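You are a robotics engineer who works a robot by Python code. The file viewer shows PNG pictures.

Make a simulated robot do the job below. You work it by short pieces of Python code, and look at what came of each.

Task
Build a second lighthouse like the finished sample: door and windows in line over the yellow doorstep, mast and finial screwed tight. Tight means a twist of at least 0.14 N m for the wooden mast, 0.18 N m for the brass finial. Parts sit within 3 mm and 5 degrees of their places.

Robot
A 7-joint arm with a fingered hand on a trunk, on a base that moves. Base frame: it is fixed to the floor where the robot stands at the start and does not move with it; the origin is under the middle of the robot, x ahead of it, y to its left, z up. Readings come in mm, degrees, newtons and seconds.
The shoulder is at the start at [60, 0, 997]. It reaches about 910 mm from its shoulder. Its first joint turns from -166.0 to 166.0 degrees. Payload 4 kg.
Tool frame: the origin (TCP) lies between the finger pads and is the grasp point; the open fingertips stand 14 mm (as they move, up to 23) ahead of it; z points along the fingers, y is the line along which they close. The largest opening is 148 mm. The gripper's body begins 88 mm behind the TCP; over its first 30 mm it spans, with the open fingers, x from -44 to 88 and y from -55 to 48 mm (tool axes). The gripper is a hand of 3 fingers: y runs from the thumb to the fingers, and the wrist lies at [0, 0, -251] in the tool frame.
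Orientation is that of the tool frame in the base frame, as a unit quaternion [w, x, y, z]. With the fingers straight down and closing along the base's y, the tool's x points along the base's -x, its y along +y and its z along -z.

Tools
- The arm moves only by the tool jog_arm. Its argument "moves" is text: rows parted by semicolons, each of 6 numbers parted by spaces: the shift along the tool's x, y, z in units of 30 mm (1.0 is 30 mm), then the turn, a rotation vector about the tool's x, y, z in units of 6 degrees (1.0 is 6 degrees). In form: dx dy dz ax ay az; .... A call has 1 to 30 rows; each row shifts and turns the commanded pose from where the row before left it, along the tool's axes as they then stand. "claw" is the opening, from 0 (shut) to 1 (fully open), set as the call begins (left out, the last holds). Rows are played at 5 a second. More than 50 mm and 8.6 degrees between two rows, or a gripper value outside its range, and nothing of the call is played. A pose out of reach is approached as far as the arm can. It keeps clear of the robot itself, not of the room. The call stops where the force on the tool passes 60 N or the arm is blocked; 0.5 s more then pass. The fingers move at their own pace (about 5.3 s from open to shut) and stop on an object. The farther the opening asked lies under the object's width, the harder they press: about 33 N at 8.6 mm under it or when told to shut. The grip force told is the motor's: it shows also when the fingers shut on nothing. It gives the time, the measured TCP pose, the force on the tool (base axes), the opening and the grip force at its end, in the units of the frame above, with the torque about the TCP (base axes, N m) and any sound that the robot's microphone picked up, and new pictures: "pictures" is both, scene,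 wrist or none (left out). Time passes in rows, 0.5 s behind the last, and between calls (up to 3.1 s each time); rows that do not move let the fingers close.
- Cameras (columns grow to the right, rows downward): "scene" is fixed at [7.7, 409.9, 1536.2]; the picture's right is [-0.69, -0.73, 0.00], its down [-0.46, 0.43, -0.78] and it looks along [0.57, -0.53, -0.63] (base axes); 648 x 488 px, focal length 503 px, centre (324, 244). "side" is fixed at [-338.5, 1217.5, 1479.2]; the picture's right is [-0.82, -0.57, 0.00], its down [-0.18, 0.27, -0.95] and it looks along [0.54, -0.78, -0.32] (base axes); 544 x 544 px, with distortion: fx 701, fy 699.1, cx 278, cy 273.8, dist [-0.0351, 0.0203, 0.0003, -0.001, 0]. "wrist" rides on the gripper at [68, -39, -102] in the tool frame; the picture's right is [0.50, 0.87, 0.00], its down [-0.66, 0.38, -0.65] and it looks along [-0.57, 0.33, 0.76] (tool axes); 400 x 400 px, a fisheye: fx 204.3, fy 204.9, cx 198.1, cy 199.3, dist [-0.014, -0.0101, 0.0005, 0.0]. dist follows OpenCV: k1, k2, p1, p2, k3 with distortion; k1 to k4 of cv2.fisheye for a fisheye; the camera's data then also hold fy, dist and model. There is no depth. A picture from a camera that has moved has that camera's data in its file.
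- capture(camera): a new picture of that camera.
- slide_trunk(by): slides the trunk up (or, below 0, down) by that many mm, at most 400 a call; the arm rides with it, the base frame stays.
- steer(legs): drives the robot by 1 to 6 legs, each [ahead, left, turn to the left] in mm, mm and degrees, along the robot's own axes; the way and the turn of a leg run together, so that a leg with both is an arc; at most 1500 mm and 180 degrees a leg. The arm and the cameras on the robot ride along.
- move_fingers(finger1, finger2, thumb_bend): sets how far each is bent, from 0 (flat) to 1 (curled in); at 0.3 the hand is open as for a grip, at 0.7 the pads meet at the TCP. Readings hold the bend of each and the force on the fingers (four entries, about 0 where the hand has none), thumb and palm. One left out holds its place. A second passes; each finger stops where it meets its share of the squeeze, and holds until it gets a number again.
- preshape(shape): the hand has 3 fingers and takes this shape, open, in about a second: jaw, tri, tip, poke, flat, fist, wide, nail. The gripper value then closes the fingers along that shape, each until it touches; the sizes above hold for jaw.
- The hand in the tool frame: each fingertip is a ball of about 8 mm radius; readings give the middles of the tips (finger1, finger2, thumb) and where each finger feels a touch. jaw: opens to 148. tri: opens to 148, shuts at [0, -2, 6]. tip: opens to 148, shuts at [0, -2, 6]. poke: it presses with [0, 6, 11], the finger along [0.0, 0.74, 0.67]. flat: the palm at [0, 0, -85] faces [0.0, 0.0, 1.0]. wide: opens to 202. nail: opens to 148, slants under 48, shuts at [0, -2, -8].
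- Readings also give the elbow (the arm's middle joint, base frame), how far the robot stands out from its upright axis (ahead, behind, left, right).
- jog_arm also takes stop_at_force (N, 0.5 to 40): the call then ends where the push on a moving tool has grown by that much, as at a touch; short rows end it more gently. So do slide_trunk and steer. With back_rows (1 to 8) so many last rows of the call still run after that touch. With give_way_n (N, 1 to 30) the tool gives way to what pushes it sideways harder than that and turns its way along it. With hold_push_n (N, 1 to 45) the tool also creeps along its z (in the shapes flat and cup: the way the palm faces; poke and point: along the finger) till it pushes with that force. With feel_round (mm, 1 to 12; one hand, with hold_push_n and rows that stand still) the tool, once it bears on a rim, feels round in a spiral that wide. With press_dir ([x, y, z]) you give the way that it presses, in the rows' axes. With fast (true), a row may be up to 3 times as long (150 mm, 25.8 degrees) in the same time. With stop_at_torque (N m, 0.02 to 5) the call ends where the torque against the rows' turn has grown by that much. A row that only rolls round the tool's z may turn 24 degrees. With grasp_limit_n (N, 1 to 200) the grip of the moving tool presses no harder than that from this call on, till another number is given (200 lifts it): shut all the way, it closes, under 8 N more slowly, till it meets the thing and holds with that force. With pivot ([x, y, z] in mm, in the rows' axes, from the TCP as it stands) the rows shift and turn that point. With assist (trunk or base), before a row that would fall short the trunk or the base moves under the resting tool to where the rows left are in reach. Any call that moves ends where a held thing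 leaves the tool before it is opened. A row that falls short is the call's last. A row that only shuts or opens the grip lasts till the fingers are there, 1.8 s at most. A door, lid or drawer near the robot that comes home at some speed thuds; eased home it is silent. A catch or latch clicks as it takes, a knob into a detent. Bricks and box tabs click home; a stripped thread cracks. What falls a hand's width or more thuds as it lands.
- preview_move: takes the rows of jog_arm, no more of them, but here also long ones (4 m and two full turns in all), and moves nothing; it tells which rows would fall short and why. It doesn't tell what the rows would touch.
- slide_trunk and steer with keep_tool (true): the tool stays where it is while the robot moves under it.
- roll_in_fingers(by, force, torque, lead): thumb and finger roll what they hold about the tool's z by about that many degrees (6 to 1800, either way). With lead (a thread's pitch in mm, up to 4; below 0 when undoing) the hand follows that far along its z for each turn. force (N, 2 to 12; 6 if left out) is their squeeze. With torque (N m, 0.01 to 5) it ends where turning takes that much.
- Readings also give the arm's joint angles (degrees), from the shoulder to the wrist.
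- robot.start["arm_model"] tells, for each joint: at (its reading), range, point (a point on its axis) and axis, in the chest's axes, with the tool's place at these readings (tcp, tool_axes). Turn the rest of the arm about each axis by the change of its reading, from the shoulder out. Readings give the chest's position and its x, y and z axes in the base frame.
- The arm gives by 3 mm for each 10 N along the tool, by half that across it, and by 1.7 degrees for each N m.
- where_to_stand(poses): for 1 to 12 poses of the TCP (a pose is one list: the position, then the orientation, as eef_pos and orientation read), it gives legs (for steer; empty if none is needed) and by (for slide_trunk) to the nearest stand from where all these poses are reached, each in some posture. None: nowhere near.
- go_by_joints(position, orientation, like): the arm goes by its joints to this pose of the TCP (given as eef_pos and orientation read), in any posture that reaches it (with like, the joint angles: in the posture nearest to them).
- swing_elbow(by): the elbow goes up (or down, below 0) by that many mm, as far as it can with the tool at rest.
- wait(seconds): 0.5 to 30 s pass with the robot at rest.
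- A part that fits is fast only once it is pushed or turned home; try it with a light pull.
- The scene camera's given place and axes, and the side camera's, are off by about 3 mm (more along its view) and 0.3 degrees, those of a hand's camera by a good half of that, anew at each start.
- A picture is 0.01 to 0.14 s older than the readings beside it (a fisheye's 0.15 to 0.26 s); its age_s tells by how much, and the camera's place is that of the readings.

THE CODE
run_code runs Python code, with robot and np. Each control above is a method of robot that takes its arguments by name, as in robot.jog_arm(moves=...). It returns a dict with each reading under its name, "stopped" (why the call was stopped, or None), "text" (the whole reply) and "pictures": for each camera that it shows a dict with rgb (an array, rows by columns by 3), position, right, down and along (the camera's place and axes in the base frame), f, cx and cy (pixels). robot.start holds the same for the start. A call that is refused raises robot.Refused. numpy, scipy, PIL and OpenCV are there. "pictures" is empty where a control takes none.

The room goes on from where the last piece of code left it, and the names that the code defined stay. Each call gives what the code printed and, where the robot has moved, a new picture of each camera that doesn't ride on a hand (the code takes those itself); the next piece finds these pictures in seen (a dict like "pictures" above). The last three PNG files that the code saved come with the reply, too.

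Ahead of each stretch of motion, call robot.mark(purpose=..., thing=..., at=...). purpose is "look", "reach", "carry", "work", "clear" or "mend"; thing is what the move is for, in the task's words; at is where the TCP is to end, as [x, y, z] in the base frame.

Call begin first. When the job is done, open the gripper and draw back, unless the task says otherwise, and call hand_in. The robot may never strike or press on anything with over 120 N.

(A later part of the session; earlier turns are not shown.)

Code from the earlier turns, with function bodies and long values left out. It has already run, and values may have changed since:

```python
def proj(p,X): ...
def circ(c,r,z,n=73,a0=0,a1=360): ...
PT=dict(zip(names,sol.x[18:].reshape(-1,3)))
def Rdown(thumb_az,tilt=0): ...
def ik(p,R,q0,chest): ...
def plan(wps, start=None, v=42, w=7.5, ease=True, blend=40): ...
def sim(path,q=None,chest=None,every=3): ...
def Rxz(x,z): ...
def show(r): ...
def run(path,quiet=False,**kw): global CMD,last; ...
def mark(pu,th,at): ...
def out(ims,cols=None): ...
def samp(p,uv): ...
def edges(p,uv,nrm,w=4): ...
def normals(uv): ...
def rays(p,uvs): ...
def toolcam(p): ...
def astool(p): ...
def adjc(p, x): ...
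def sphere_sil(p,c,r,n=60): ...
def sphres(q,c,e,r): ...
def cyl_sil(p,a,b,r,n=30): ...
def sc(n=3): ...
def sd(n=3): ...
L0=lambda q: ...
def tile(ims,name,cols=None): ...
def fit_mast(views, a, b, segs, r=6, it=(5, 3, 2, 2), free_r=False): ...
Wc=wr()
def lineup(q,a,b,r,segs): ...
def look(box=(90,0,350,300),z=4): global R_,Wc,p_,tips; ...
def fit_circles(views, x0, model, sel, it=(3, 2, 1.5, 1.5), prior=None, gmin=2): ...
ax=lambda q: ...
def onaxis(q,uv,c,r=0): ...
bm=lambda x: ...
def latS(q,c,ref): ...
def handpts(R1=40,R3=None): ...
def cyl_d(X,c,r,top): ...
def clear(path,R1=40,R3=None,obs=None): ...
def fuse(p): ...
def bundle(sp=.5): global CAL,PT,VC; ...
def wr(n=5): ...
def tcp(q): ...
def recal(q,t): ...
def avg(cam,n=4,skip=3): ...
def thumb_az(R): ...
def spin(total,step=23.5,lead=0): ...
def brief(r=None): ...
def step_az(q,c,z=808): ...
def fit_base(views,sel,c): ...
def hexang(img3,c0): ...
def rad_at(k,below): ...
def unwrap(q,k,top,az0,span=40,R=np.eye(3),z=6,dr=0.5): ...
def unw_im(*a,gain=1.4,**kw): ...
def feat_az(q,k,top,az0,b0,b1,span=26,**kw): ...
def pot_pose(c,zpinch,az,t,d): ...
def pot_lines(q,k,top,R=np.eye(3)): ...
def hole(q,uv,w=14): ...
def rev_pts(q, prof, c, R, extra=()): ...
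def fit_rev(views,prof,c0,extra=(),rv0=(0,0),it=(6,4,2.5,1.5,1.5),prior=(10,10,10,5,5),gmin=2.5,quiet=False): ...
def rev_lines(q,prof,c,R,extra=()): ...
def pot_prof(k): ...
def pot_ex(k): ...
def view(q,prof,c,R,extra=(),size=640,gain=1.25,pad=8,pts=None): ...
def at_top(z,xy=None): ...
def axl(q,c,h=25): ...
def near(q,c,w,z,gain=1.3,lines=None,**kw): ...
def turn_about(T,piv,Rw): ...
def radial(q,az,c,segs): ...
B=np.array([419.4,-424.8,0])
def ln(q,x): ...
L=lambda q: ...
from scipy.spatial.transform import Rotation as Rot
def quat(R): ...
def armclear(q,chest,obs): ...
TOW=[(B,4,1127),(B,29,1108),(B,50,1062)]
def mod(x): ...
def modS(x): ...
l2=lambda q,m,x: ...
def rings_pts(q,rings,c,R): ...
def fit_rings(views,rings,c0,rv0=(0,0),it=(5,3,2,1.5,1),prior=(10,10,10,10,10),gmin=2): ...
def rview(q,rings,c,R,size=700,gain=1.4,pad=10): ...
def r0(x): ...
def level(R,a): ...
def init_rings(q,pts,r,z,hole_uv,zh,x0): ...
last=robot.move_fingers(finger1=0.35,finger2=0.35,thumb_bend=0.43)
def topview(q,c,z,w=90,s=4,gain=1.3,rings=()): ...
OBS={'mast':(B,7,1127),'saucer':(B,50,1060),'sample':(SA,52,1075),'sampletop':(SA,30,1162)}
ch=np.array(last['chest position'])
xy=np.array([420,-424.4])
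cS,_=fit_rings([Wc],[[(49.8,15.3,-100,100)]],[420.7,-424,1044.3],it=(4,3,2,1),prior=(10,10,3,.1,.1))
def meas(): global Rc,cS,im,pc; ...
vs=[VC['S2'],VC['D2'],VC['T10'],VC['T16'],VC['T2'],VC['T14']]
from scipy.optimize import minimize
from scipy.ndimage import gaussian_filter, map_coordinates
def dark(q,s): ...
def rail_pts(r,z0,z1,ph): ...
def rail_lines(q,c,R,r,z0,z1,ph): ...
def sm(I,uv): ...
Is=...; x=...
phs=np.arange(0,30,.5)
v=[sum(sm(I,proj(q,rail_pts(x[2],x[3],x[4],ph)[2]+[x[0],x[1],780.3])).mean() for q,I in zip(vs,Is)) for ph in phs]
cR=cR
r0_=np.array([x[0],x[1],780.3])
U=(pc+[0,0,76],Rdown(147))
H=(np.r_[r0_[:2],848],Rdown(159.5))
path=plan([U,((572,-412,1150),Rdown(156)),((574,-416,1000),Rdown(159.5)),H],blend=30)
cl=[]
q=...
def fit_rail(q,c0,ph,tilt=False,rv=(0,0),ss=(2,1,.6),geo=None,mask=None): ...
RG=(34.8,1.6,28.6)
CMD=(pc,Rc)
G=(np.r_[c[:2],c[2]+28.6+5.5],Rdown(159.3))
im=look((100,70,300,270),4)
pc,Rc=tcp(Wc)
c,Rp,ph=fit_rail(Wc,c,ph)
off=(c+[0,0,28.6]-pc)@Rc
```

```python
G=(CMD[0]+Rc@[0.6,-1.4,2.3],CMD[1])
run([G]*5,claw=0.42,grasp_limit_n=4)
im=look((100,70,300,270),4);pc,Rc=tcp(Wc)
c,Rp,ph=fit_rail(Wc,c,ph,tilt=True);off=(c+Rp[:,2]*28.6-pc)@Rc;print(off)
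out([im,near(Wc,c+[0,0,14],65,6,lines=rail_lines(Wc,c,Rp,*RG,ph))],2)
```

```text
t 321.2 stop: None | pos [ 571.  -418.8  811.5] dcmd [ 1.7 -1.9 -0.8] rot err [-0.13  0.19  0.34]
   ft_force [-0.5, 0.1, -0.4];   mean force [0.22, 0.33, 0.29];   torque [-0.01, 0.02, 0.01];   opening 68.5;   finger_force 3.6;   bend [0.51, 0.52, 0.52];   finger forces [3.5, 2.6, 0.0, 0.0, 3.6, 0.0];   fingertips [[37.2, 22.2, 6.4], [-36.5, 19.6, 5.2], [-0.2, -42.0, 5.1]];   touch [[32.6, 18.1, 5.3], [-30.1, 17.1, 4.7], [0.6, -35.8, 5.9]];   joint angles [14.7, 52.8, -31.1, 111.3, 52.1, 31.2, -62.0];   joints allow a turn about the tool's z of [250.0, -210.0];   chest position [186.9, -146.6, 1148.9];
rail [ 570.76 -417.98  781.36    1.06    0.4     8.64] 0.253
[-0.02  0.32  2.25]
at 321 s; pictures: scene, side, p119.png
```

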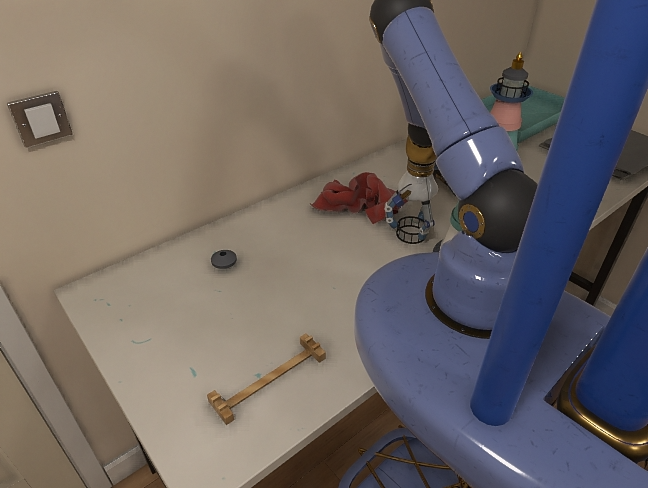

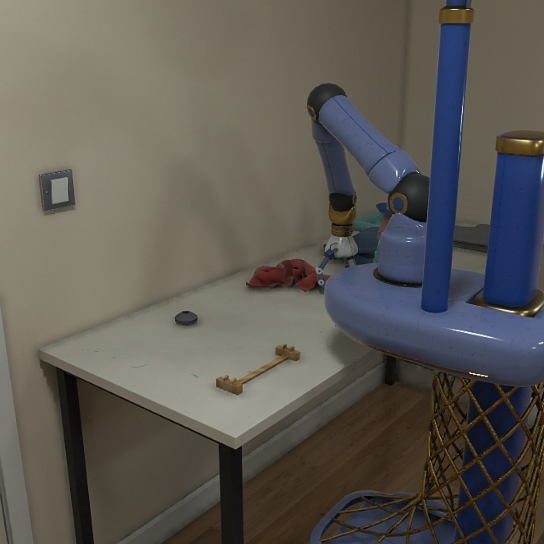

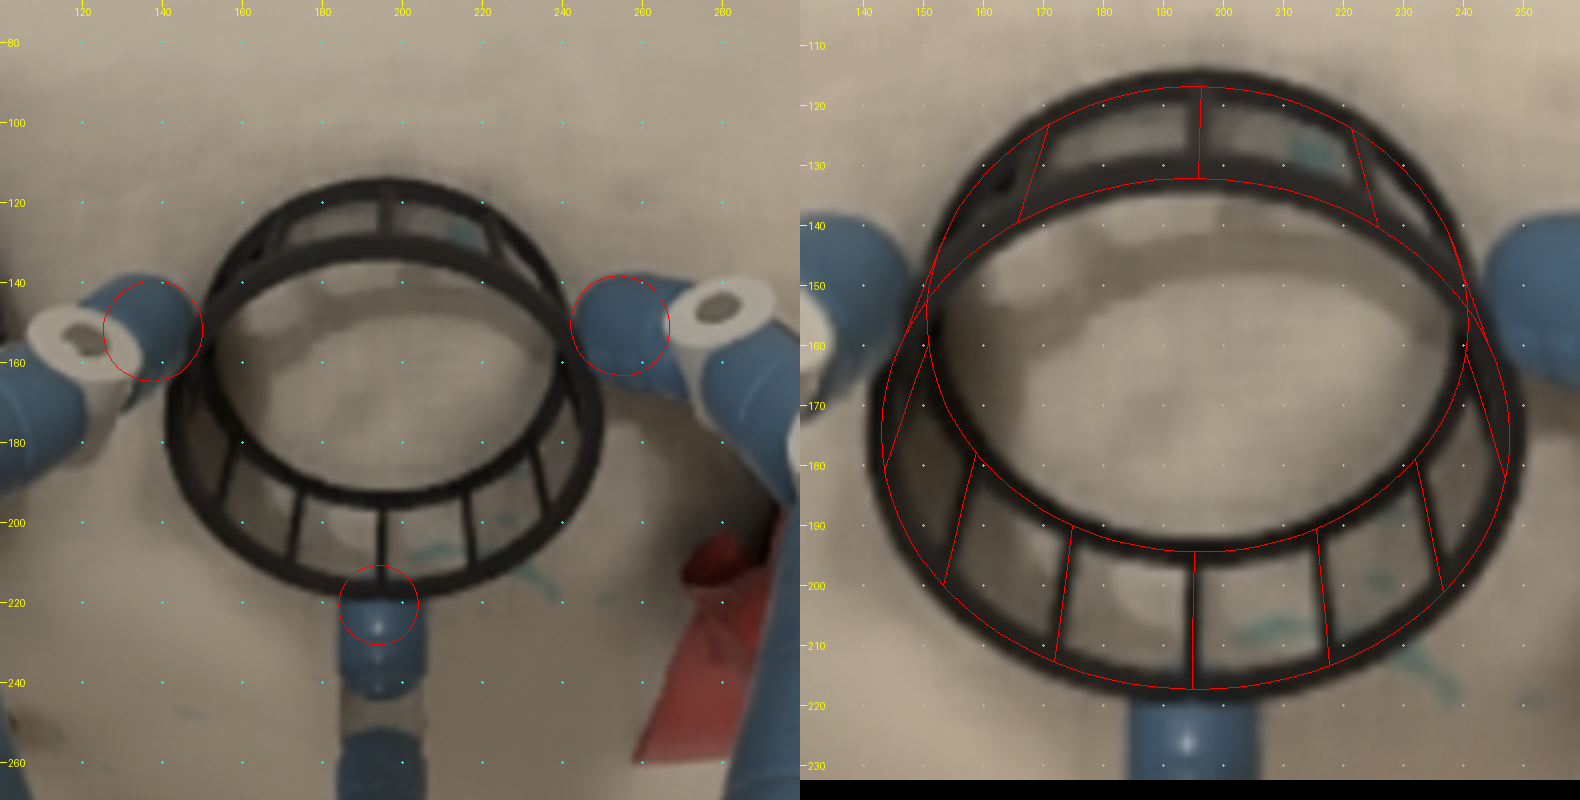

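```python
ct=np.array([0,0.2,31.6]);CMD=(pc,Rc);Rh=Rdown(165.8)
H1=at_top(1162,xy);H2=at_top(1135,xy)
path=plan([((574,-417,930),Rc),((572,-417,1080),Rdown(162)),((520,-420,1200),Rh),(H1[0]+[0,0,8],Rh),H2],v=38,blend=35)
print(len(path));clear(path,43);print([round(float(min(cyl_d(np.array([p+R@ct]),B,7+37,1127)[0],cyl_d(np.array([p+R@ct]),B,87,1060)[0]))) for p,R in path])
mark('carry','black railing',at_top(1049,xy)[0])
run(path+[H2,H2])
d=meas()
c,Rp,ph=fit_rail(Wc,pc+Rc@ct,15.3,tilt=True,ss=(1,.6));print((c-pc)@Rc)
out([im,near(Wc,c+[0,0,14],65,6,lines=rail_lines(Wc,c,Rp,*RG,ph))],2)
```

```text
17
mast min clearance 40 at row 16; saucer min clearance 42 at row 0; sample min clearance 189 at row 0; sampletop min clearance 210 at row 9; glass min clearance 59 at row 16; 
[65, 65, 67, 67, 68, 67, 67, 65, 58, 58, 74, 64, 50, 42, 35, 20, 8]
t 325.1 stop: None | pos [ 417.8 -424.2 1165.4] dcmd [-2.   0.2 -1.2] rot err [ 0.3  -0.2  -0.18]
   ft_force [-0.6, 0.0, -1.0];   mean force [0.38, -0.2, -0.97];   torque [0.0, 0.04, 0.0];   opening 68.2;   finger_force 4.0;   bend [0.51, 0.52, 0.52];   finger forces [4.0, 2.6, 0.1, 0.1, 3.9, 0.0];   fingertips [[37.2, 22.2, 6.4], [-35.0, 21.4, 6.0], [-0.2, -42.0, 5.1]];   touch [[33.5, 18.7, 5.5], [-29.8, 16.6, 6.5], [0.2, -35.9, 5.9]];   joint angles [-15.3, -12.7, -65.1, 113.6, -11.8, 72.3, -31.1];   joints allow a turn about the tool's z of [210.0, -190.0];   chest position [186.8, -146.6, 1149.2];
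pose [ 420.82 -424.65 1044.16    0.      0.  ] n 37 med px 0.11
saucer - part [  2.05  -0.35 -90.31] [-0.6, 0.0, -1.0]
rail [ 419.13 -423.4  1134.69    2.04   -0.36   14.78] 0.296
[ 0.96  0.33 31.39]
at 325 s; pictures: scene, side, p120.png
```

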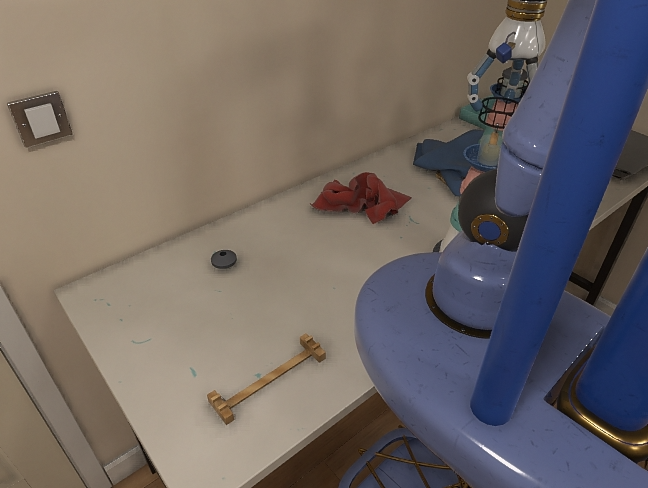

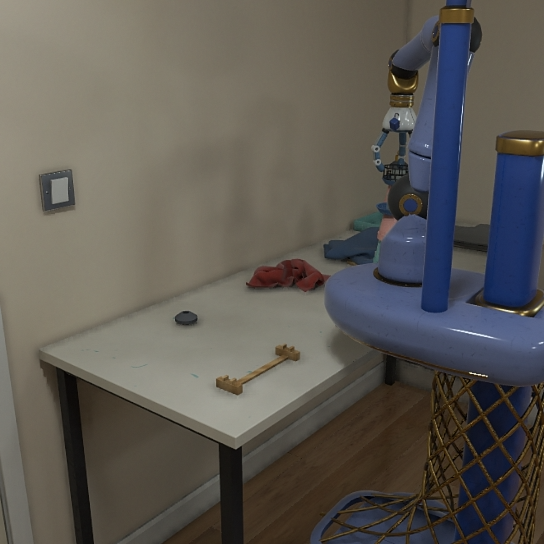

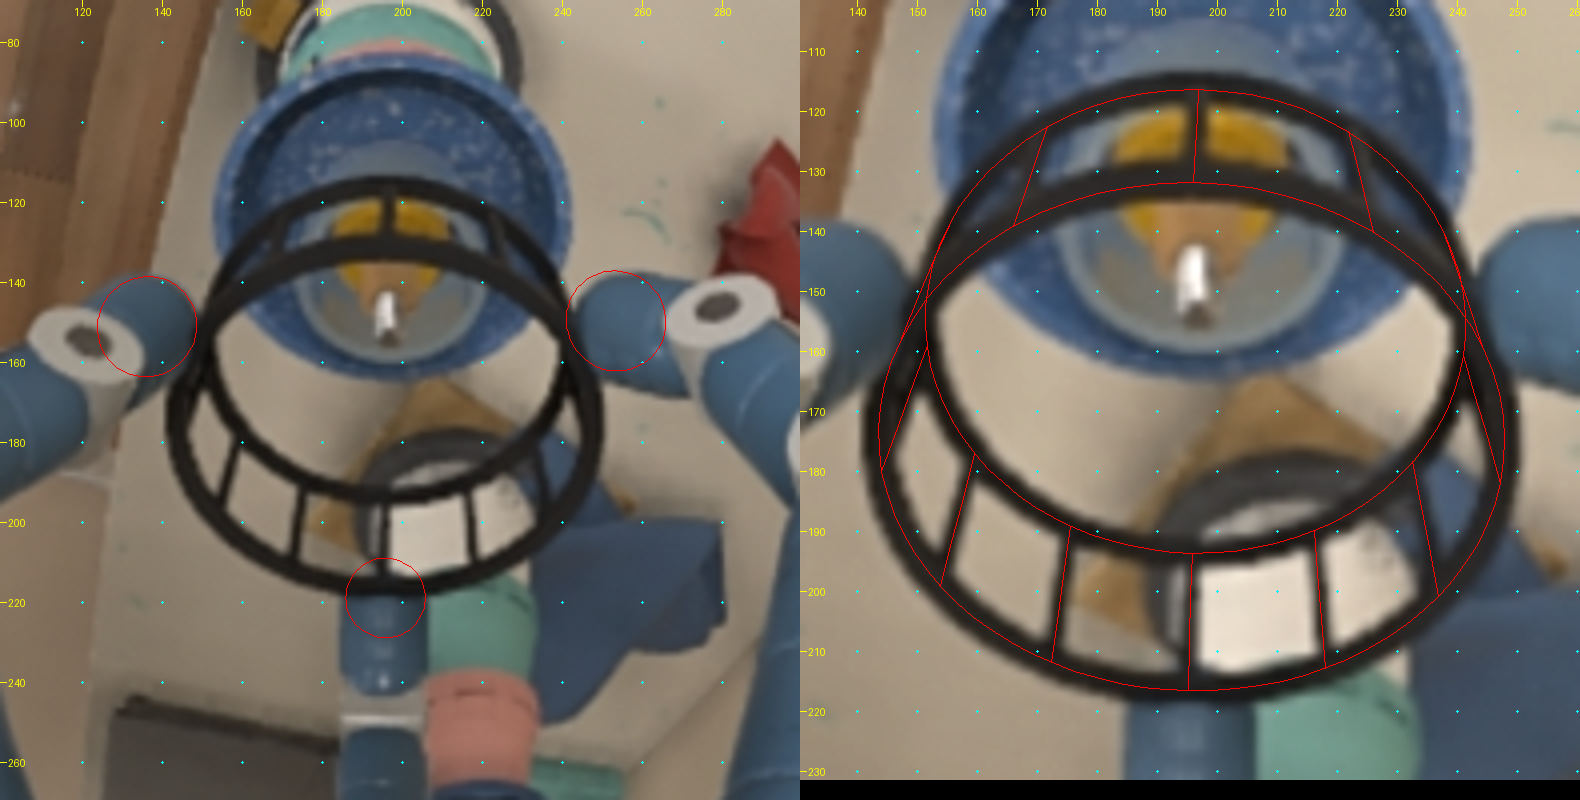

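```python
VC['T18']=Wc
ct=np.array([0.4,0.3,31.5]);CMD=(pc,Rc)
T=at_top(1057,(cS+[420,-424.5,0])/2)
run(plan([T],v=17)+[T],quiet=True)
d=meas()
c,Rp,ph=fit_rail(Wc,pc+Rc@ct,15.3,tilt=True,ss=(.6,));print((c-pc)@Rc)
cg,_=fit_rings([Wc],[[(22.5,46,60,300)]],[420.3,-425,1049.3],it=(3,2,1),prior=(5,5,1,.1,.1),gmin=1.2)
out([im,near(Wc,c+[0,0,14],65,6,lines=[proj(Wc,circ(cS,49.8,cS[2]+15.3)),proj(Wc,circ(cg,22.5,cg[2]+46)),proj(Wc,circ(pc+Rc@ct,3,1126.7))])],2)
```

```text
pose [ 419.3  -425.04 1045.32    0.      0.  ] n 34 med px 0.09
saucer - part [ -1.47  -0.76 -11.83] [0.4, -0.9, 0.0]
rail [ 420.82 -423.97 1056.99    0.16    2.26   12.03] 0.371
[ 0.71  0.28 31.65]
pose [ 418.46 -423.62 1050.66   -0.01   -0.  ] n 46 med px 0.14
at 327 s; pictures: scene, side, p121.png
```

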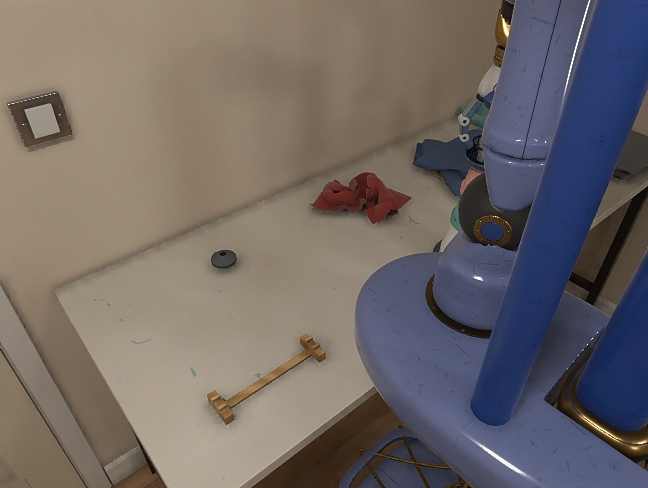

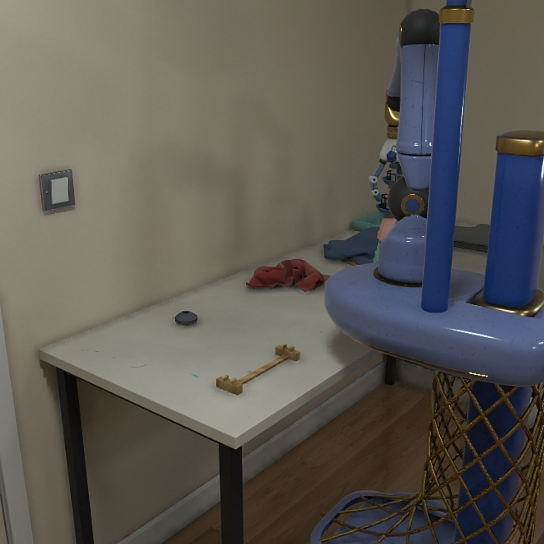

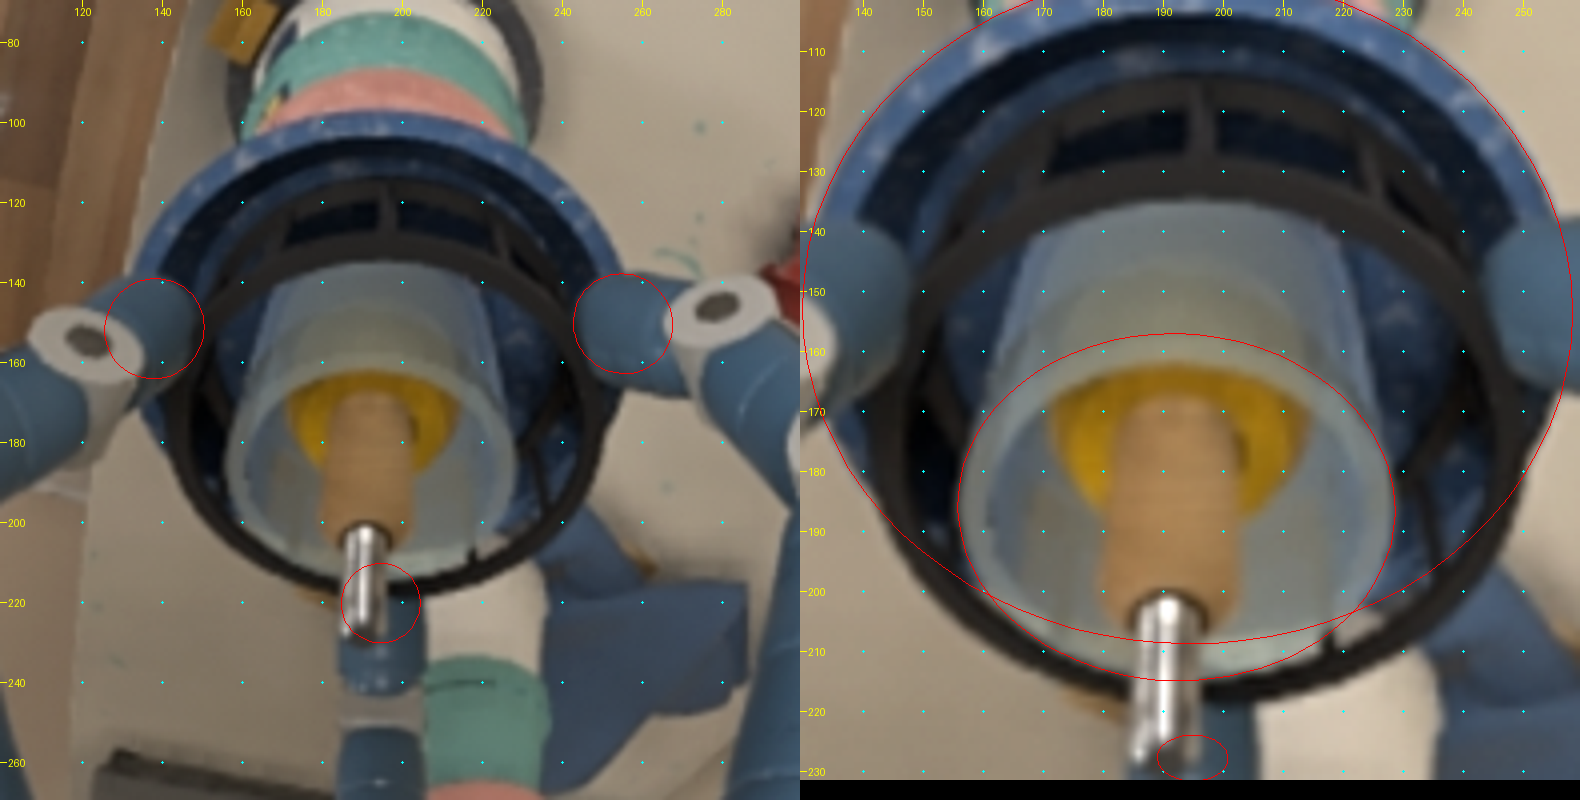

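```python
p,R=CMD;p=p+[-2.0,-0.3,0]
run([(p+[0,0,-z],R) for z in (1.5,3.5,5.5,7,8.2,9.2,10)],stop_at_force=2.5)
d=meas()
cg,_=fit_rings([Wc],[[(22.5,46,60,300)]],[420.3,-425,1049.3],it=(3,2,1),prior=(5,5,1,.1,.1),gmin=1.2);print(pc+Rc@ct)
out([im,near(Wc,c+[0,0,14],65,6,lines=[proj(Wc,circ(cS,49.8,cS[2]+15.3)),proj(Wc,circ(cg,22.5,cg[2]+46)),proj(Wc,circ(pc+Rc@ct,3,1126.7))])],2)
```

```text
t 329.1 stop: stopped in row 7: the force on the tool changed by as much as was asked; the commanded pose now lies on the row's line, as far along as the tool got | pos [ 417.7 -425.8 1079.9] dcmd [-0.3 -0.6  1.4] rot err [-0.32  0.04 -0.18]
   ft_force [-1.1, -0.2, 0.9];   torque [-0.03, 0.04, -0.01];   opening 68.3;   finger_force 4.2;   bend [0.51, 0.52, 0.52];   finger forces [4.2, 2.6, 0.0, 0.1, 4.5, 0.0];   fingertips [[37.9, 20.7, 5.8], [-36.9, 20.0, 5.9], [-0.2, -42.0, 5.1]];   touch [[33.3, 17.9, 4.6], [-30.4, 17.0, 5.6], [1.5, -37.2, 4.6]];   joint angles [-17.1, 3.7, -77.5, 124.1, 4.3, 54.9, -48.3];   joints allow a turn about the tool's z of [280.0, -120.0];   chest position [186.7, -146.6, 1149.2];   stopped in row 7 the force on the tool changed by as much as was asked; the commanded pose now lies on the row's line, as far along as the tool got;
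pose [ 418.65 -424.97 1045.13    0.01   -0.01] n 34 med px 0.10
saucer - part [-0.1   0.83 -3.74] [-1.1, -0.2, 0.9]
pose [ 417.71 -423.44 1050.81   -0.01    0.01] n 45 med px 0.12
[ 418.75 -425.8  1048.86]
at 329 s; pictures: scene, side, p122.png
```

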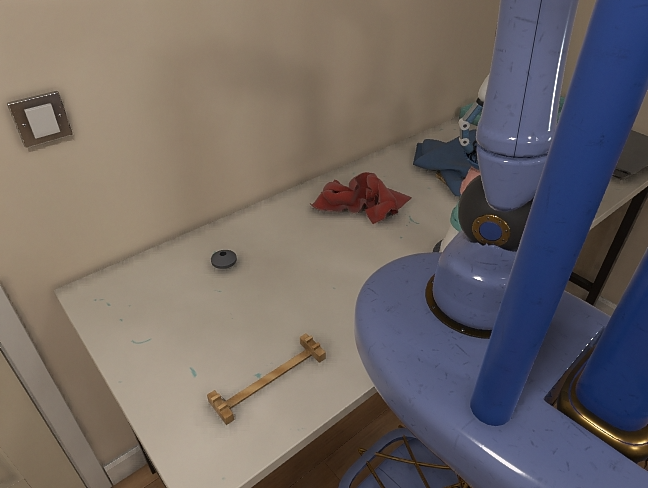

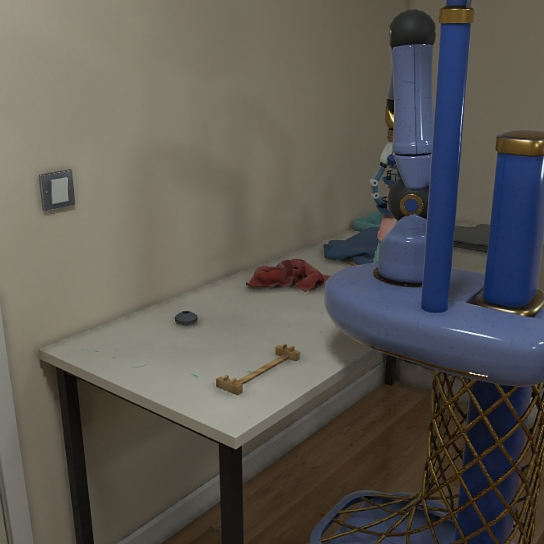

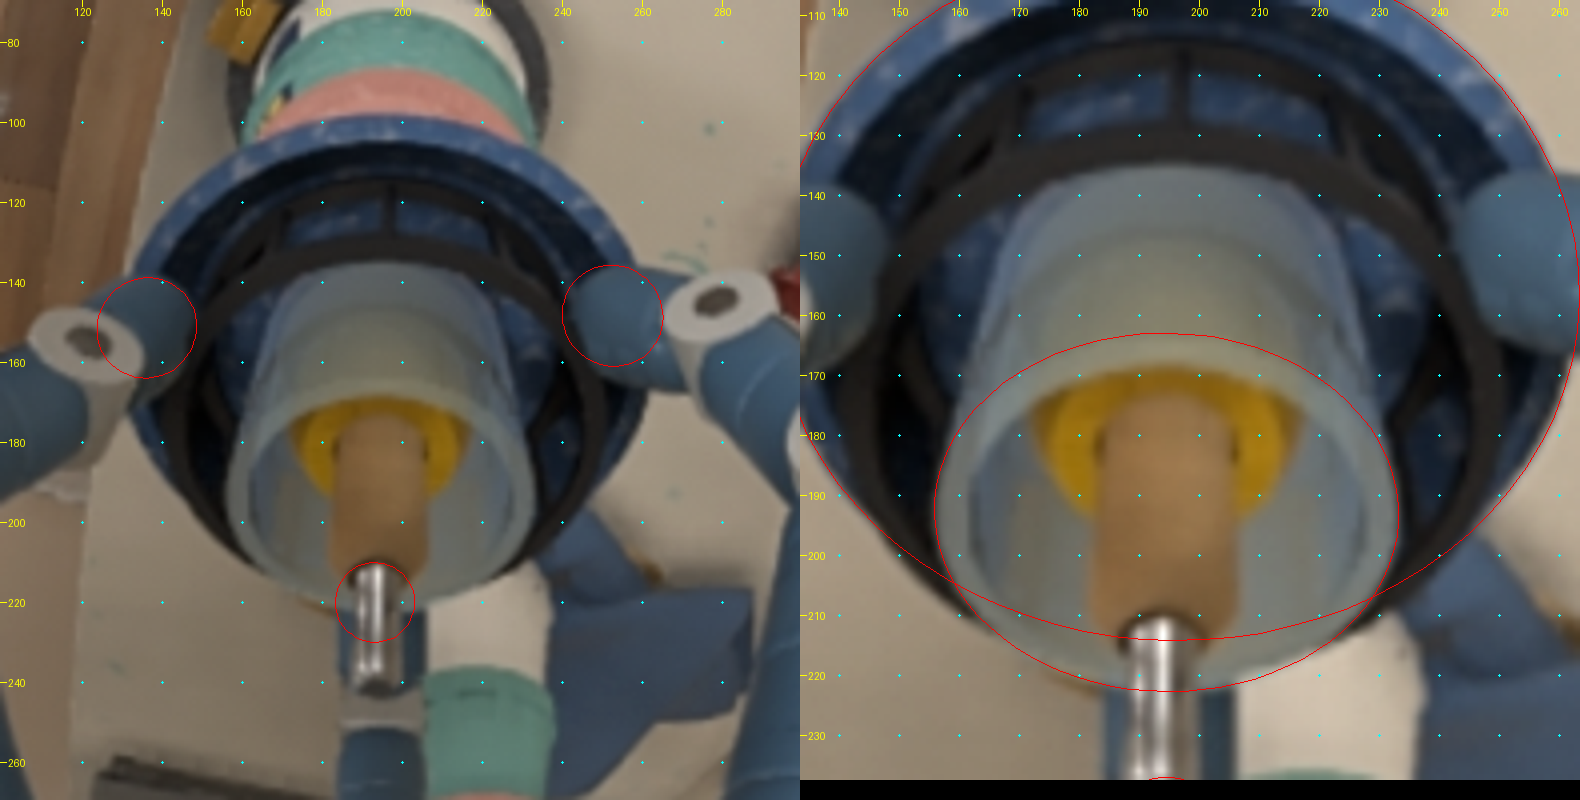

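```python
VC['T19']=Wc
mark('clear','black railing',pc+[0,0,78])
run([CMD],claw=0.55,quiet=True);print(last['opening'],last['finger forces'])
d=meas();VC['T20']=Wc
def modR(x): return [(np.array([x[0],x[1],x[2]]),x[3]),(np.array([x[0],x[1],x[4]]),x[6]),(np.array([x[0],x[1],x[5]]),x[6])]
vs=[VC['S2'],VC['D2'],VC['T8'],VC['T7']]
xr=fit_circles(vs,[798.6,-23,808.4,7.8,792,786,28],modR,[[(0,-180,175),(1,-60,60),(2,-75,75),(1,100,130),(1,230,260)],[(1,-60,60),(2,-80,-40),(2,40,80)],[(0,-180,175),(1,60,300),(2,-40,40)],[(2,-60,30)]],it=(1.5,1.2,1),prior=[3,3,2,1,2,2,2])
out([near(q,PT['roof']-[0,0,14],w,480//(2*w),gain=1.9,lines=L_) for L0 in (1,0) for q,w in zip(vs,(18,16,36,24)) for L_ in [l2(q,modR,xr) if L0 else None]],4)
out(im)
```

```text
81.0 [0.0, 0.1, 0.0, 0.0, 0.1, 0.0]
pose [ 418.7  -424.89 1045.8     0.     -0.  ] n 29 med px 0.08
saucer - part [-0.27  0.83 -2.85] [0.0, 0.2, 0.4]
fit [798.03 -22.73 809.28   7.57 796.74 789.14  28.98] med res px 0.08
at 330 s; pictures: scene, side, p123.png, p124.png
```

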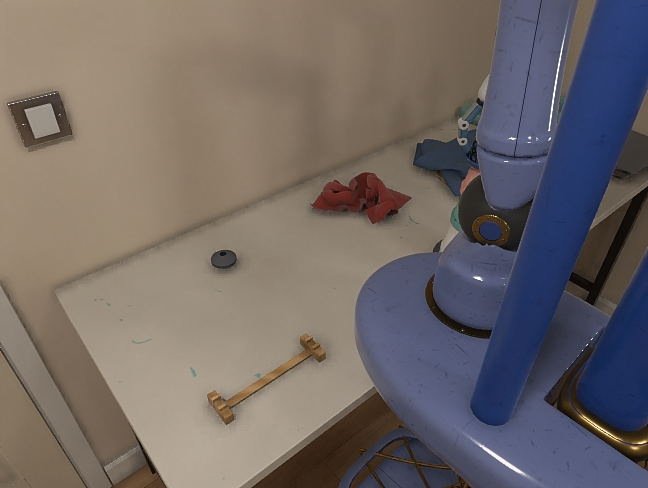

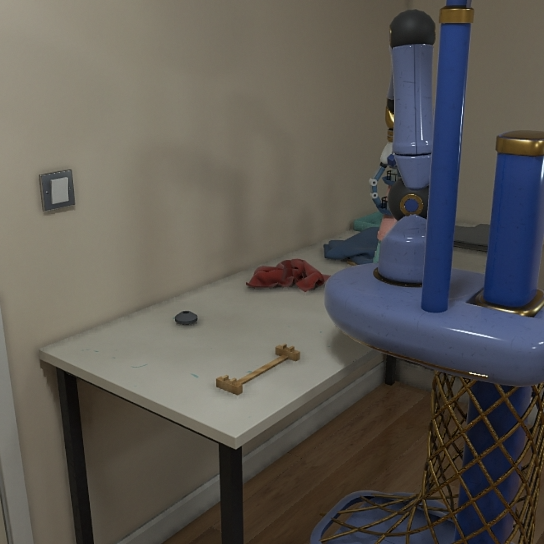

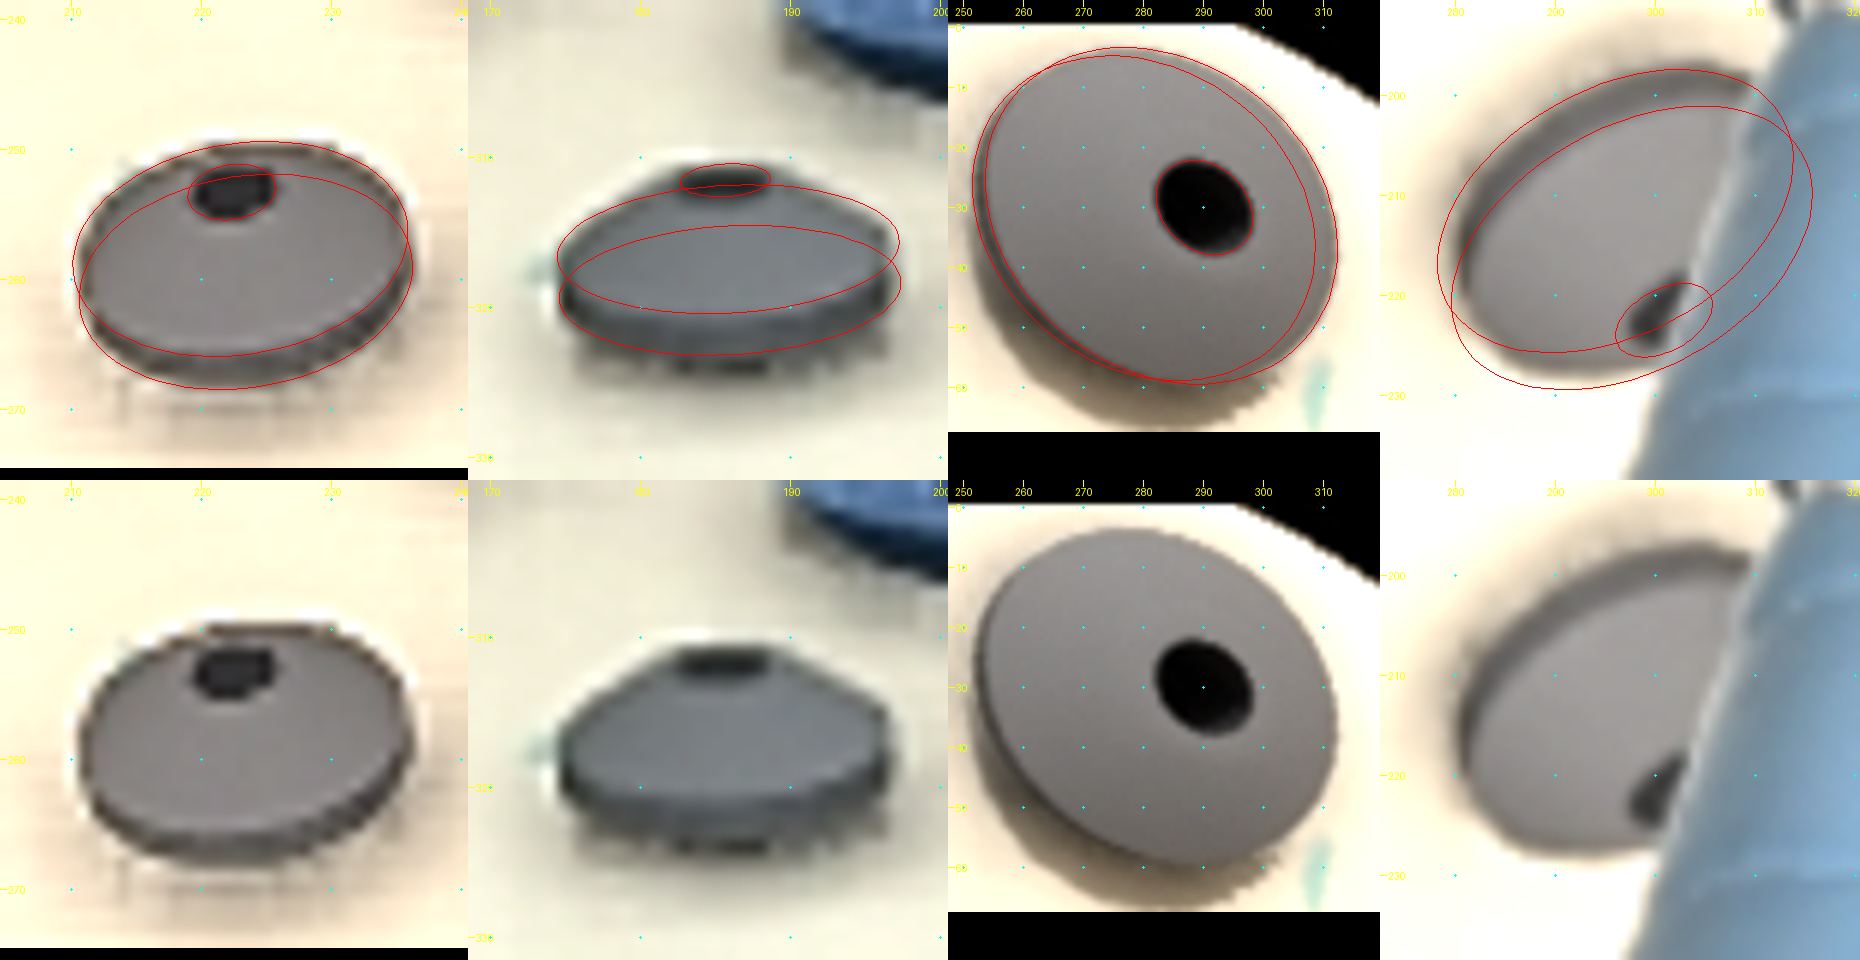

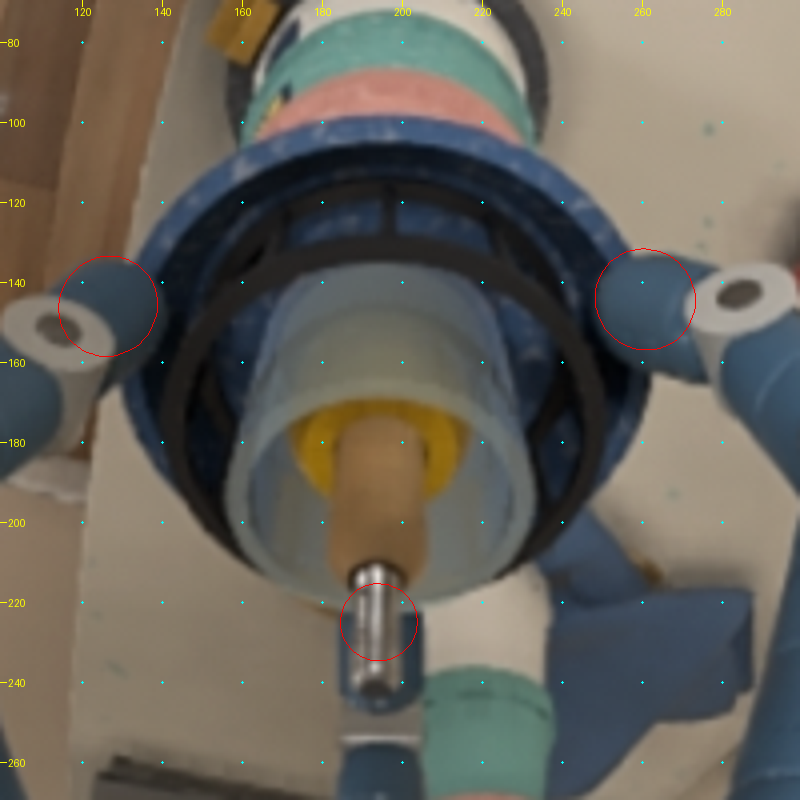

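```python
CMD=(pc,CMD[1])
U=(pc+[0,0,80],CMD[1]);H=(np.r_[xr[:2],830],Rdown(166))
path=plan([U,((560,-300,1140),Rdown(166)),((785,-35,925),Rdown(166)),H],blend=30)
print(len(path));clear(path,48.5);sim(path,every=6)
mark('reach','grey roof',np.r_[xr[:2],798.5])
run(path+[H,H])
im=look((0,0,400,400),2);pc,Rc=tcp(Wc);S=sc();D=sd()
RR_=[(7.6,28.8,-180,175),(28.6,16.2,85,275),(28.6,8.4,-45,45)];RV=[(7.6,28.8),(28.6,16.2),(28.6,8.4)]
c,Rp=fit_rings([Wc],[RR_],np.r_[xr[:2],780.3],it=(5,3,2,1),prior=(5,5,1,.1,.1));print((c+[0,0,12.3]-pc)@Rc)
out([im,rview(Wc,RV,c,Rp,gain=1.6),near(S,B+[0,0,1080],36,10)],3)
```

```text
21
mast min clearance 27 at row 0; saucer min clearance 19 at row 0; sample min clearance 212 at row 0; sampletop min clearance 227 at row 0; glass min clearance 15 at row 0; 
0 [ 419. -426. 1094.] [-17.  -2. -74. 123.  -2.  58. -42.] 0.0 elbow [ 256. -180. 1486.]
6 [ 541. -317. 1143.] [-22.  -2. -51. 115.  -2.  67. -14.] 0.0 elbow [ 266. -169. 1487.]
12 [ 681. -158. 1025.] [-28.  26. -37. 107.  19.  54.  -4.] 0.0 elbow [ 410.  -84. 1440.]
18 [793. -28. 870.] [-29.  58. -27.  78.  30.  51.   8.] 0.0 elbow [ 521.  -17. 1300.]
20 [798. -23. 830.] [-28.  63. -25.  75.  31.  49.   8.] 0.0 elbow [ 534.  -14. 1271.]
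t 335.1 stop: None | pos [796.1 -22.8 834.7] dcmd [-1.9 -0.1  4.7] rot err [ 0.05 -0.25  0.03]
   ft_force [0.0, -0.6, -0.3];   mean force [0.02, 0.13, -0.56];   torque [0.02, 0.02, 0.02];   opening 81.3;   finger_force 0.1;   bend [0.48, 0.48, 0.48];   finger forces [0.1, 0.1, 0.1, 0.0, 0.0, 0.0];   fingertips [[43.0, 23.6, 6.3], [-42.1, 23.8, 6.3], [0.0, -49.3, 5.9]];   joint angles [-29.0, 63.2, -27.9, 75.6, 33.6, 49.1, 6.3];   joints allow a turn about the tool's z of [180.0, -230.0];   chest position [187.1, -147.2, 1150.2];
pose [799.95 -22.98 780.29  -0.13  -0.  ] n 132 med px 0.15
[-0.33  2.61 42.49]
at 335 s; pictures: scene, side, p125.png
```

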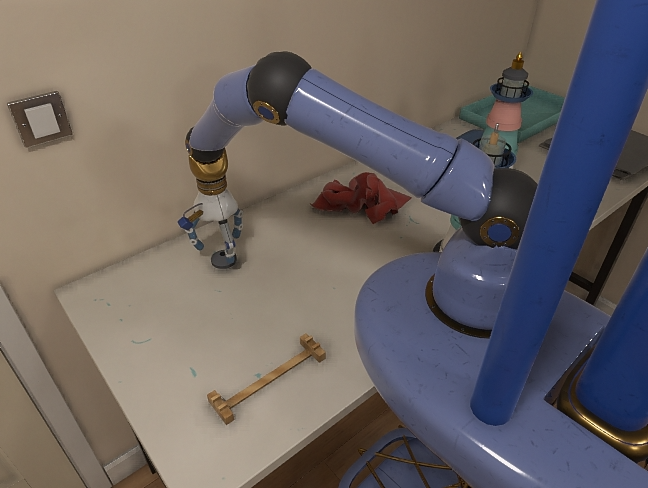

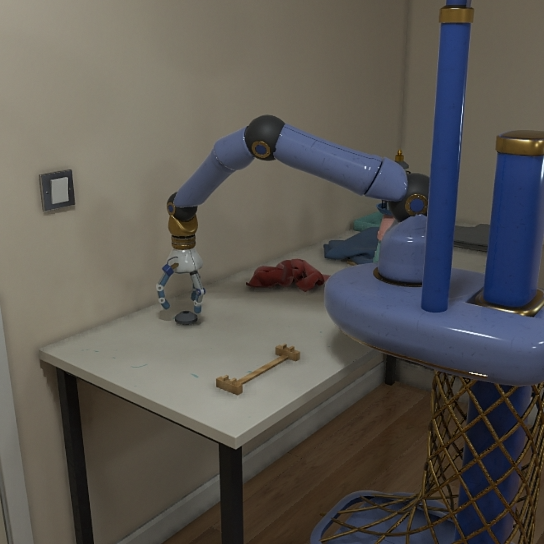

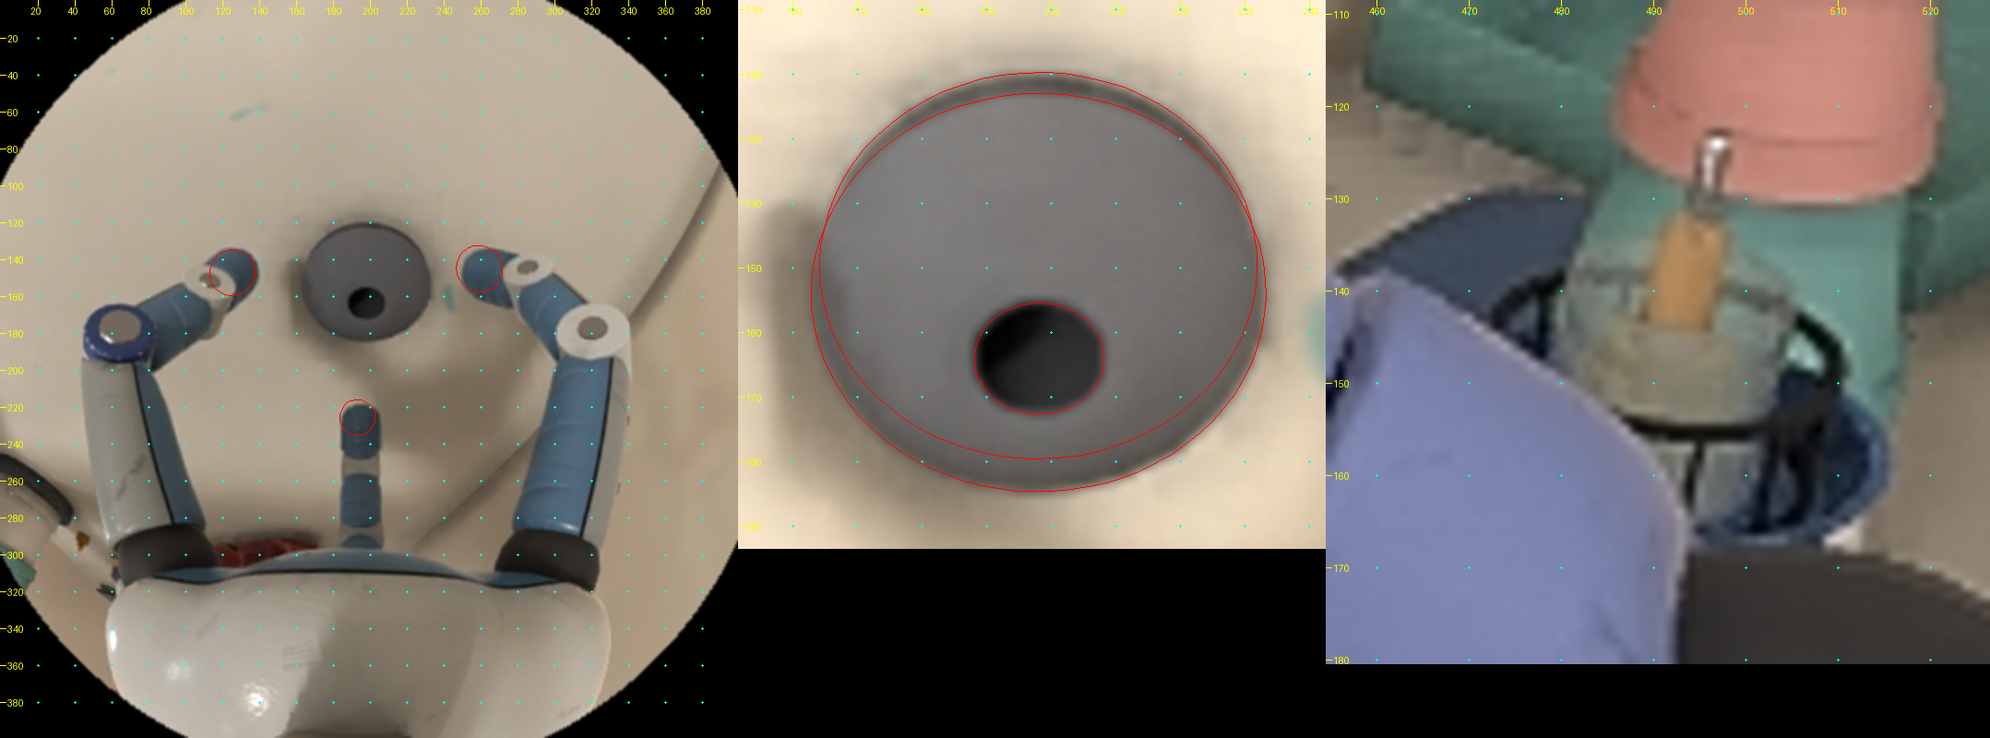

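```python
CMD=(pc,Rc);G=(np.r_[c[:2],c[2]+12.3+6.5],Rdown(166))
run(plan([G],v=14)+[G],quiet=True,claw=0.46)
im=look((100,70,300,270),4);pc,Rc=tcp(Wc)
c,Rp=fit_rings([Wc],[RR_],c,it=(5,3,2,1),prior=(5,5,1,.1,.1));off=(c+[0,0,12.3]-pc)@Rc;print(off,pc)
out([im,rview(Wc,RV,c,Rp,gain=1.6)],2)
```

```text
pose [799.34 -21.9  776.4   -0.17  -0.03] n 130 med px 0.21
[-0.06 -0.04  6.55] [799.37 -21.85 795.25]
at 336 s; pictures: scene, side, p126.png
```

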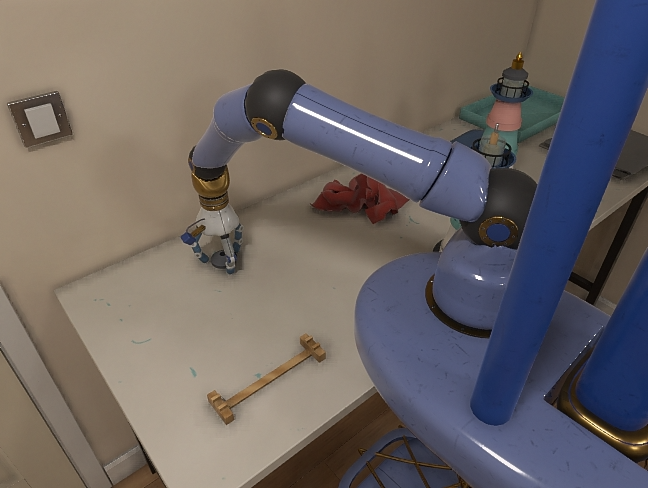

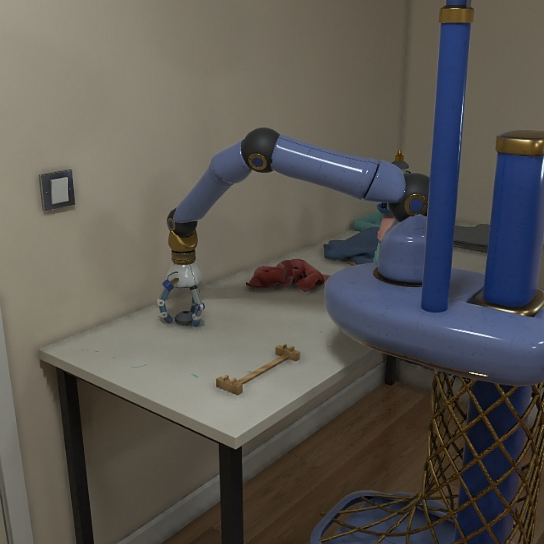

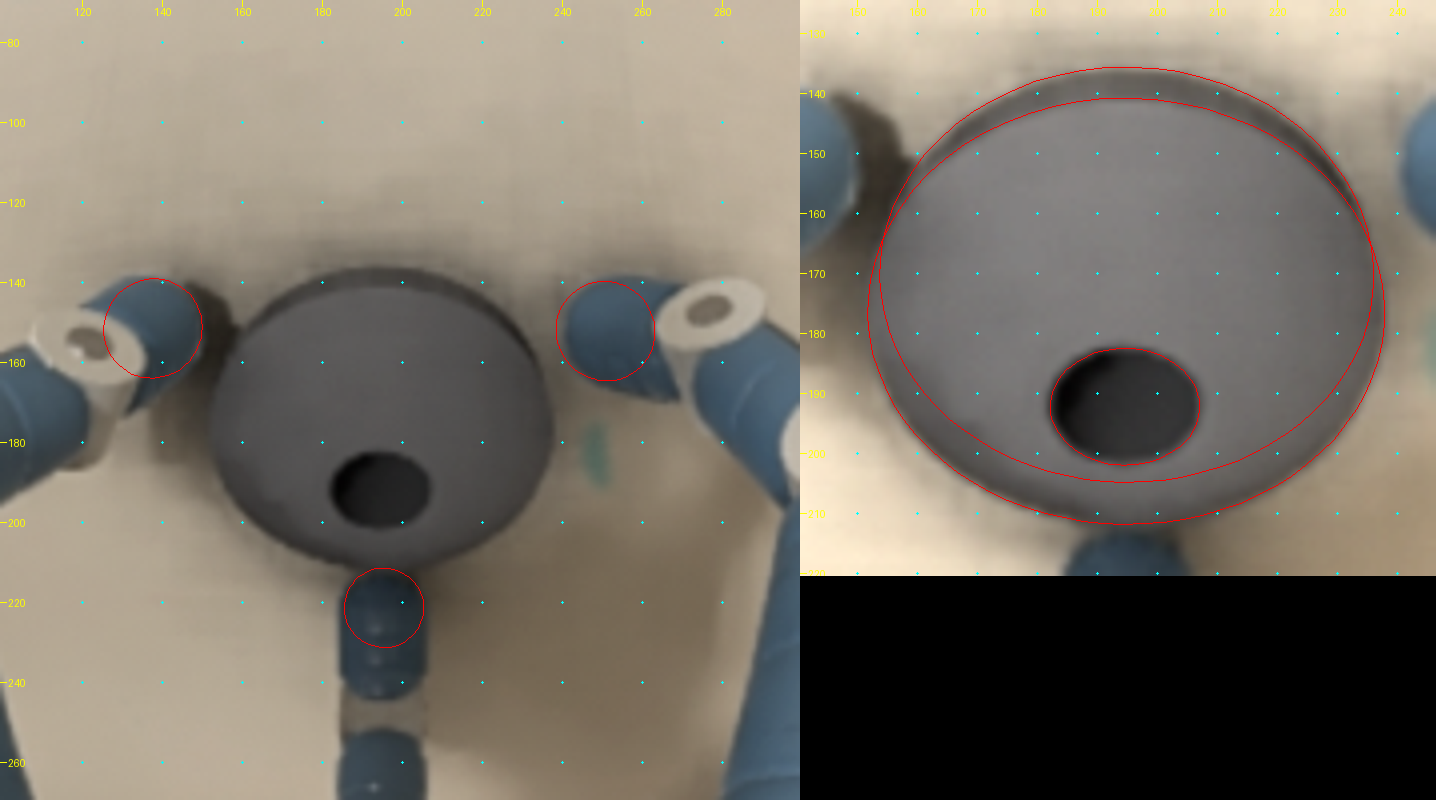

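```python
G=(CMD[0]+[0,0.4,1.0],CMD[1])
run([G]*5,claw=0.3,grasp_limit_n=5)
im=look((100,70,300,270),4);pc,Rc=tcp(Wc)
c,Rp=fit_rings([Wc],[RR_],c,it=(4,3,2,1),prior=(5,5,5,5,5));off=(c+Rp[:,2]*12.3-pc)@Rc;print(off,pc)
out([im,rview(Wc,RV,c,Rp,gain=1.6)],2)
```

```text
t 337.7 stop: None | pos [800.4 -21.9 797.8] dcmd [ 0.5  0.7 -2.3] rot err [ 0.05 -0.25  0.03]
   ft_force [-0.6, -0.4, -0.1];   mean force [-0.05, -0.19, -0.08];   torque [-0.05, 0.01, 0.01];   opening 52.8;   finger_force 4.9;   bend [0.56, 0.56, 0.56];   finger forces [3.9, 4.5, 0.0, 0.1, 4.3, 0.0];   fingertips [[29.2, 17.1, 6.4], [-30.2, 17.2, 6.8], [0.7, -34.3, 6.1]];   touch [[23.5, 13.5, 6.9], [-24.8, 14.2, 6.1], [0.2, -28.6, 6.1]];   joint angles [-27.7, 67.9, -26.2, 72.9, 34.3, 46.6, 6.3];   joints allow a turn about the tool's z of [180.0, -230.0];   chest position [187.1, -147.2, 1150.2];
pose [800.26 -22.83 780.52  -0.95  -0.4 ] n 132 med px 0.13
[-0.76  0.25  5.05] [800.1  -21.83 797.86]
at 338 s; pictures: scene, side, p127.png
```

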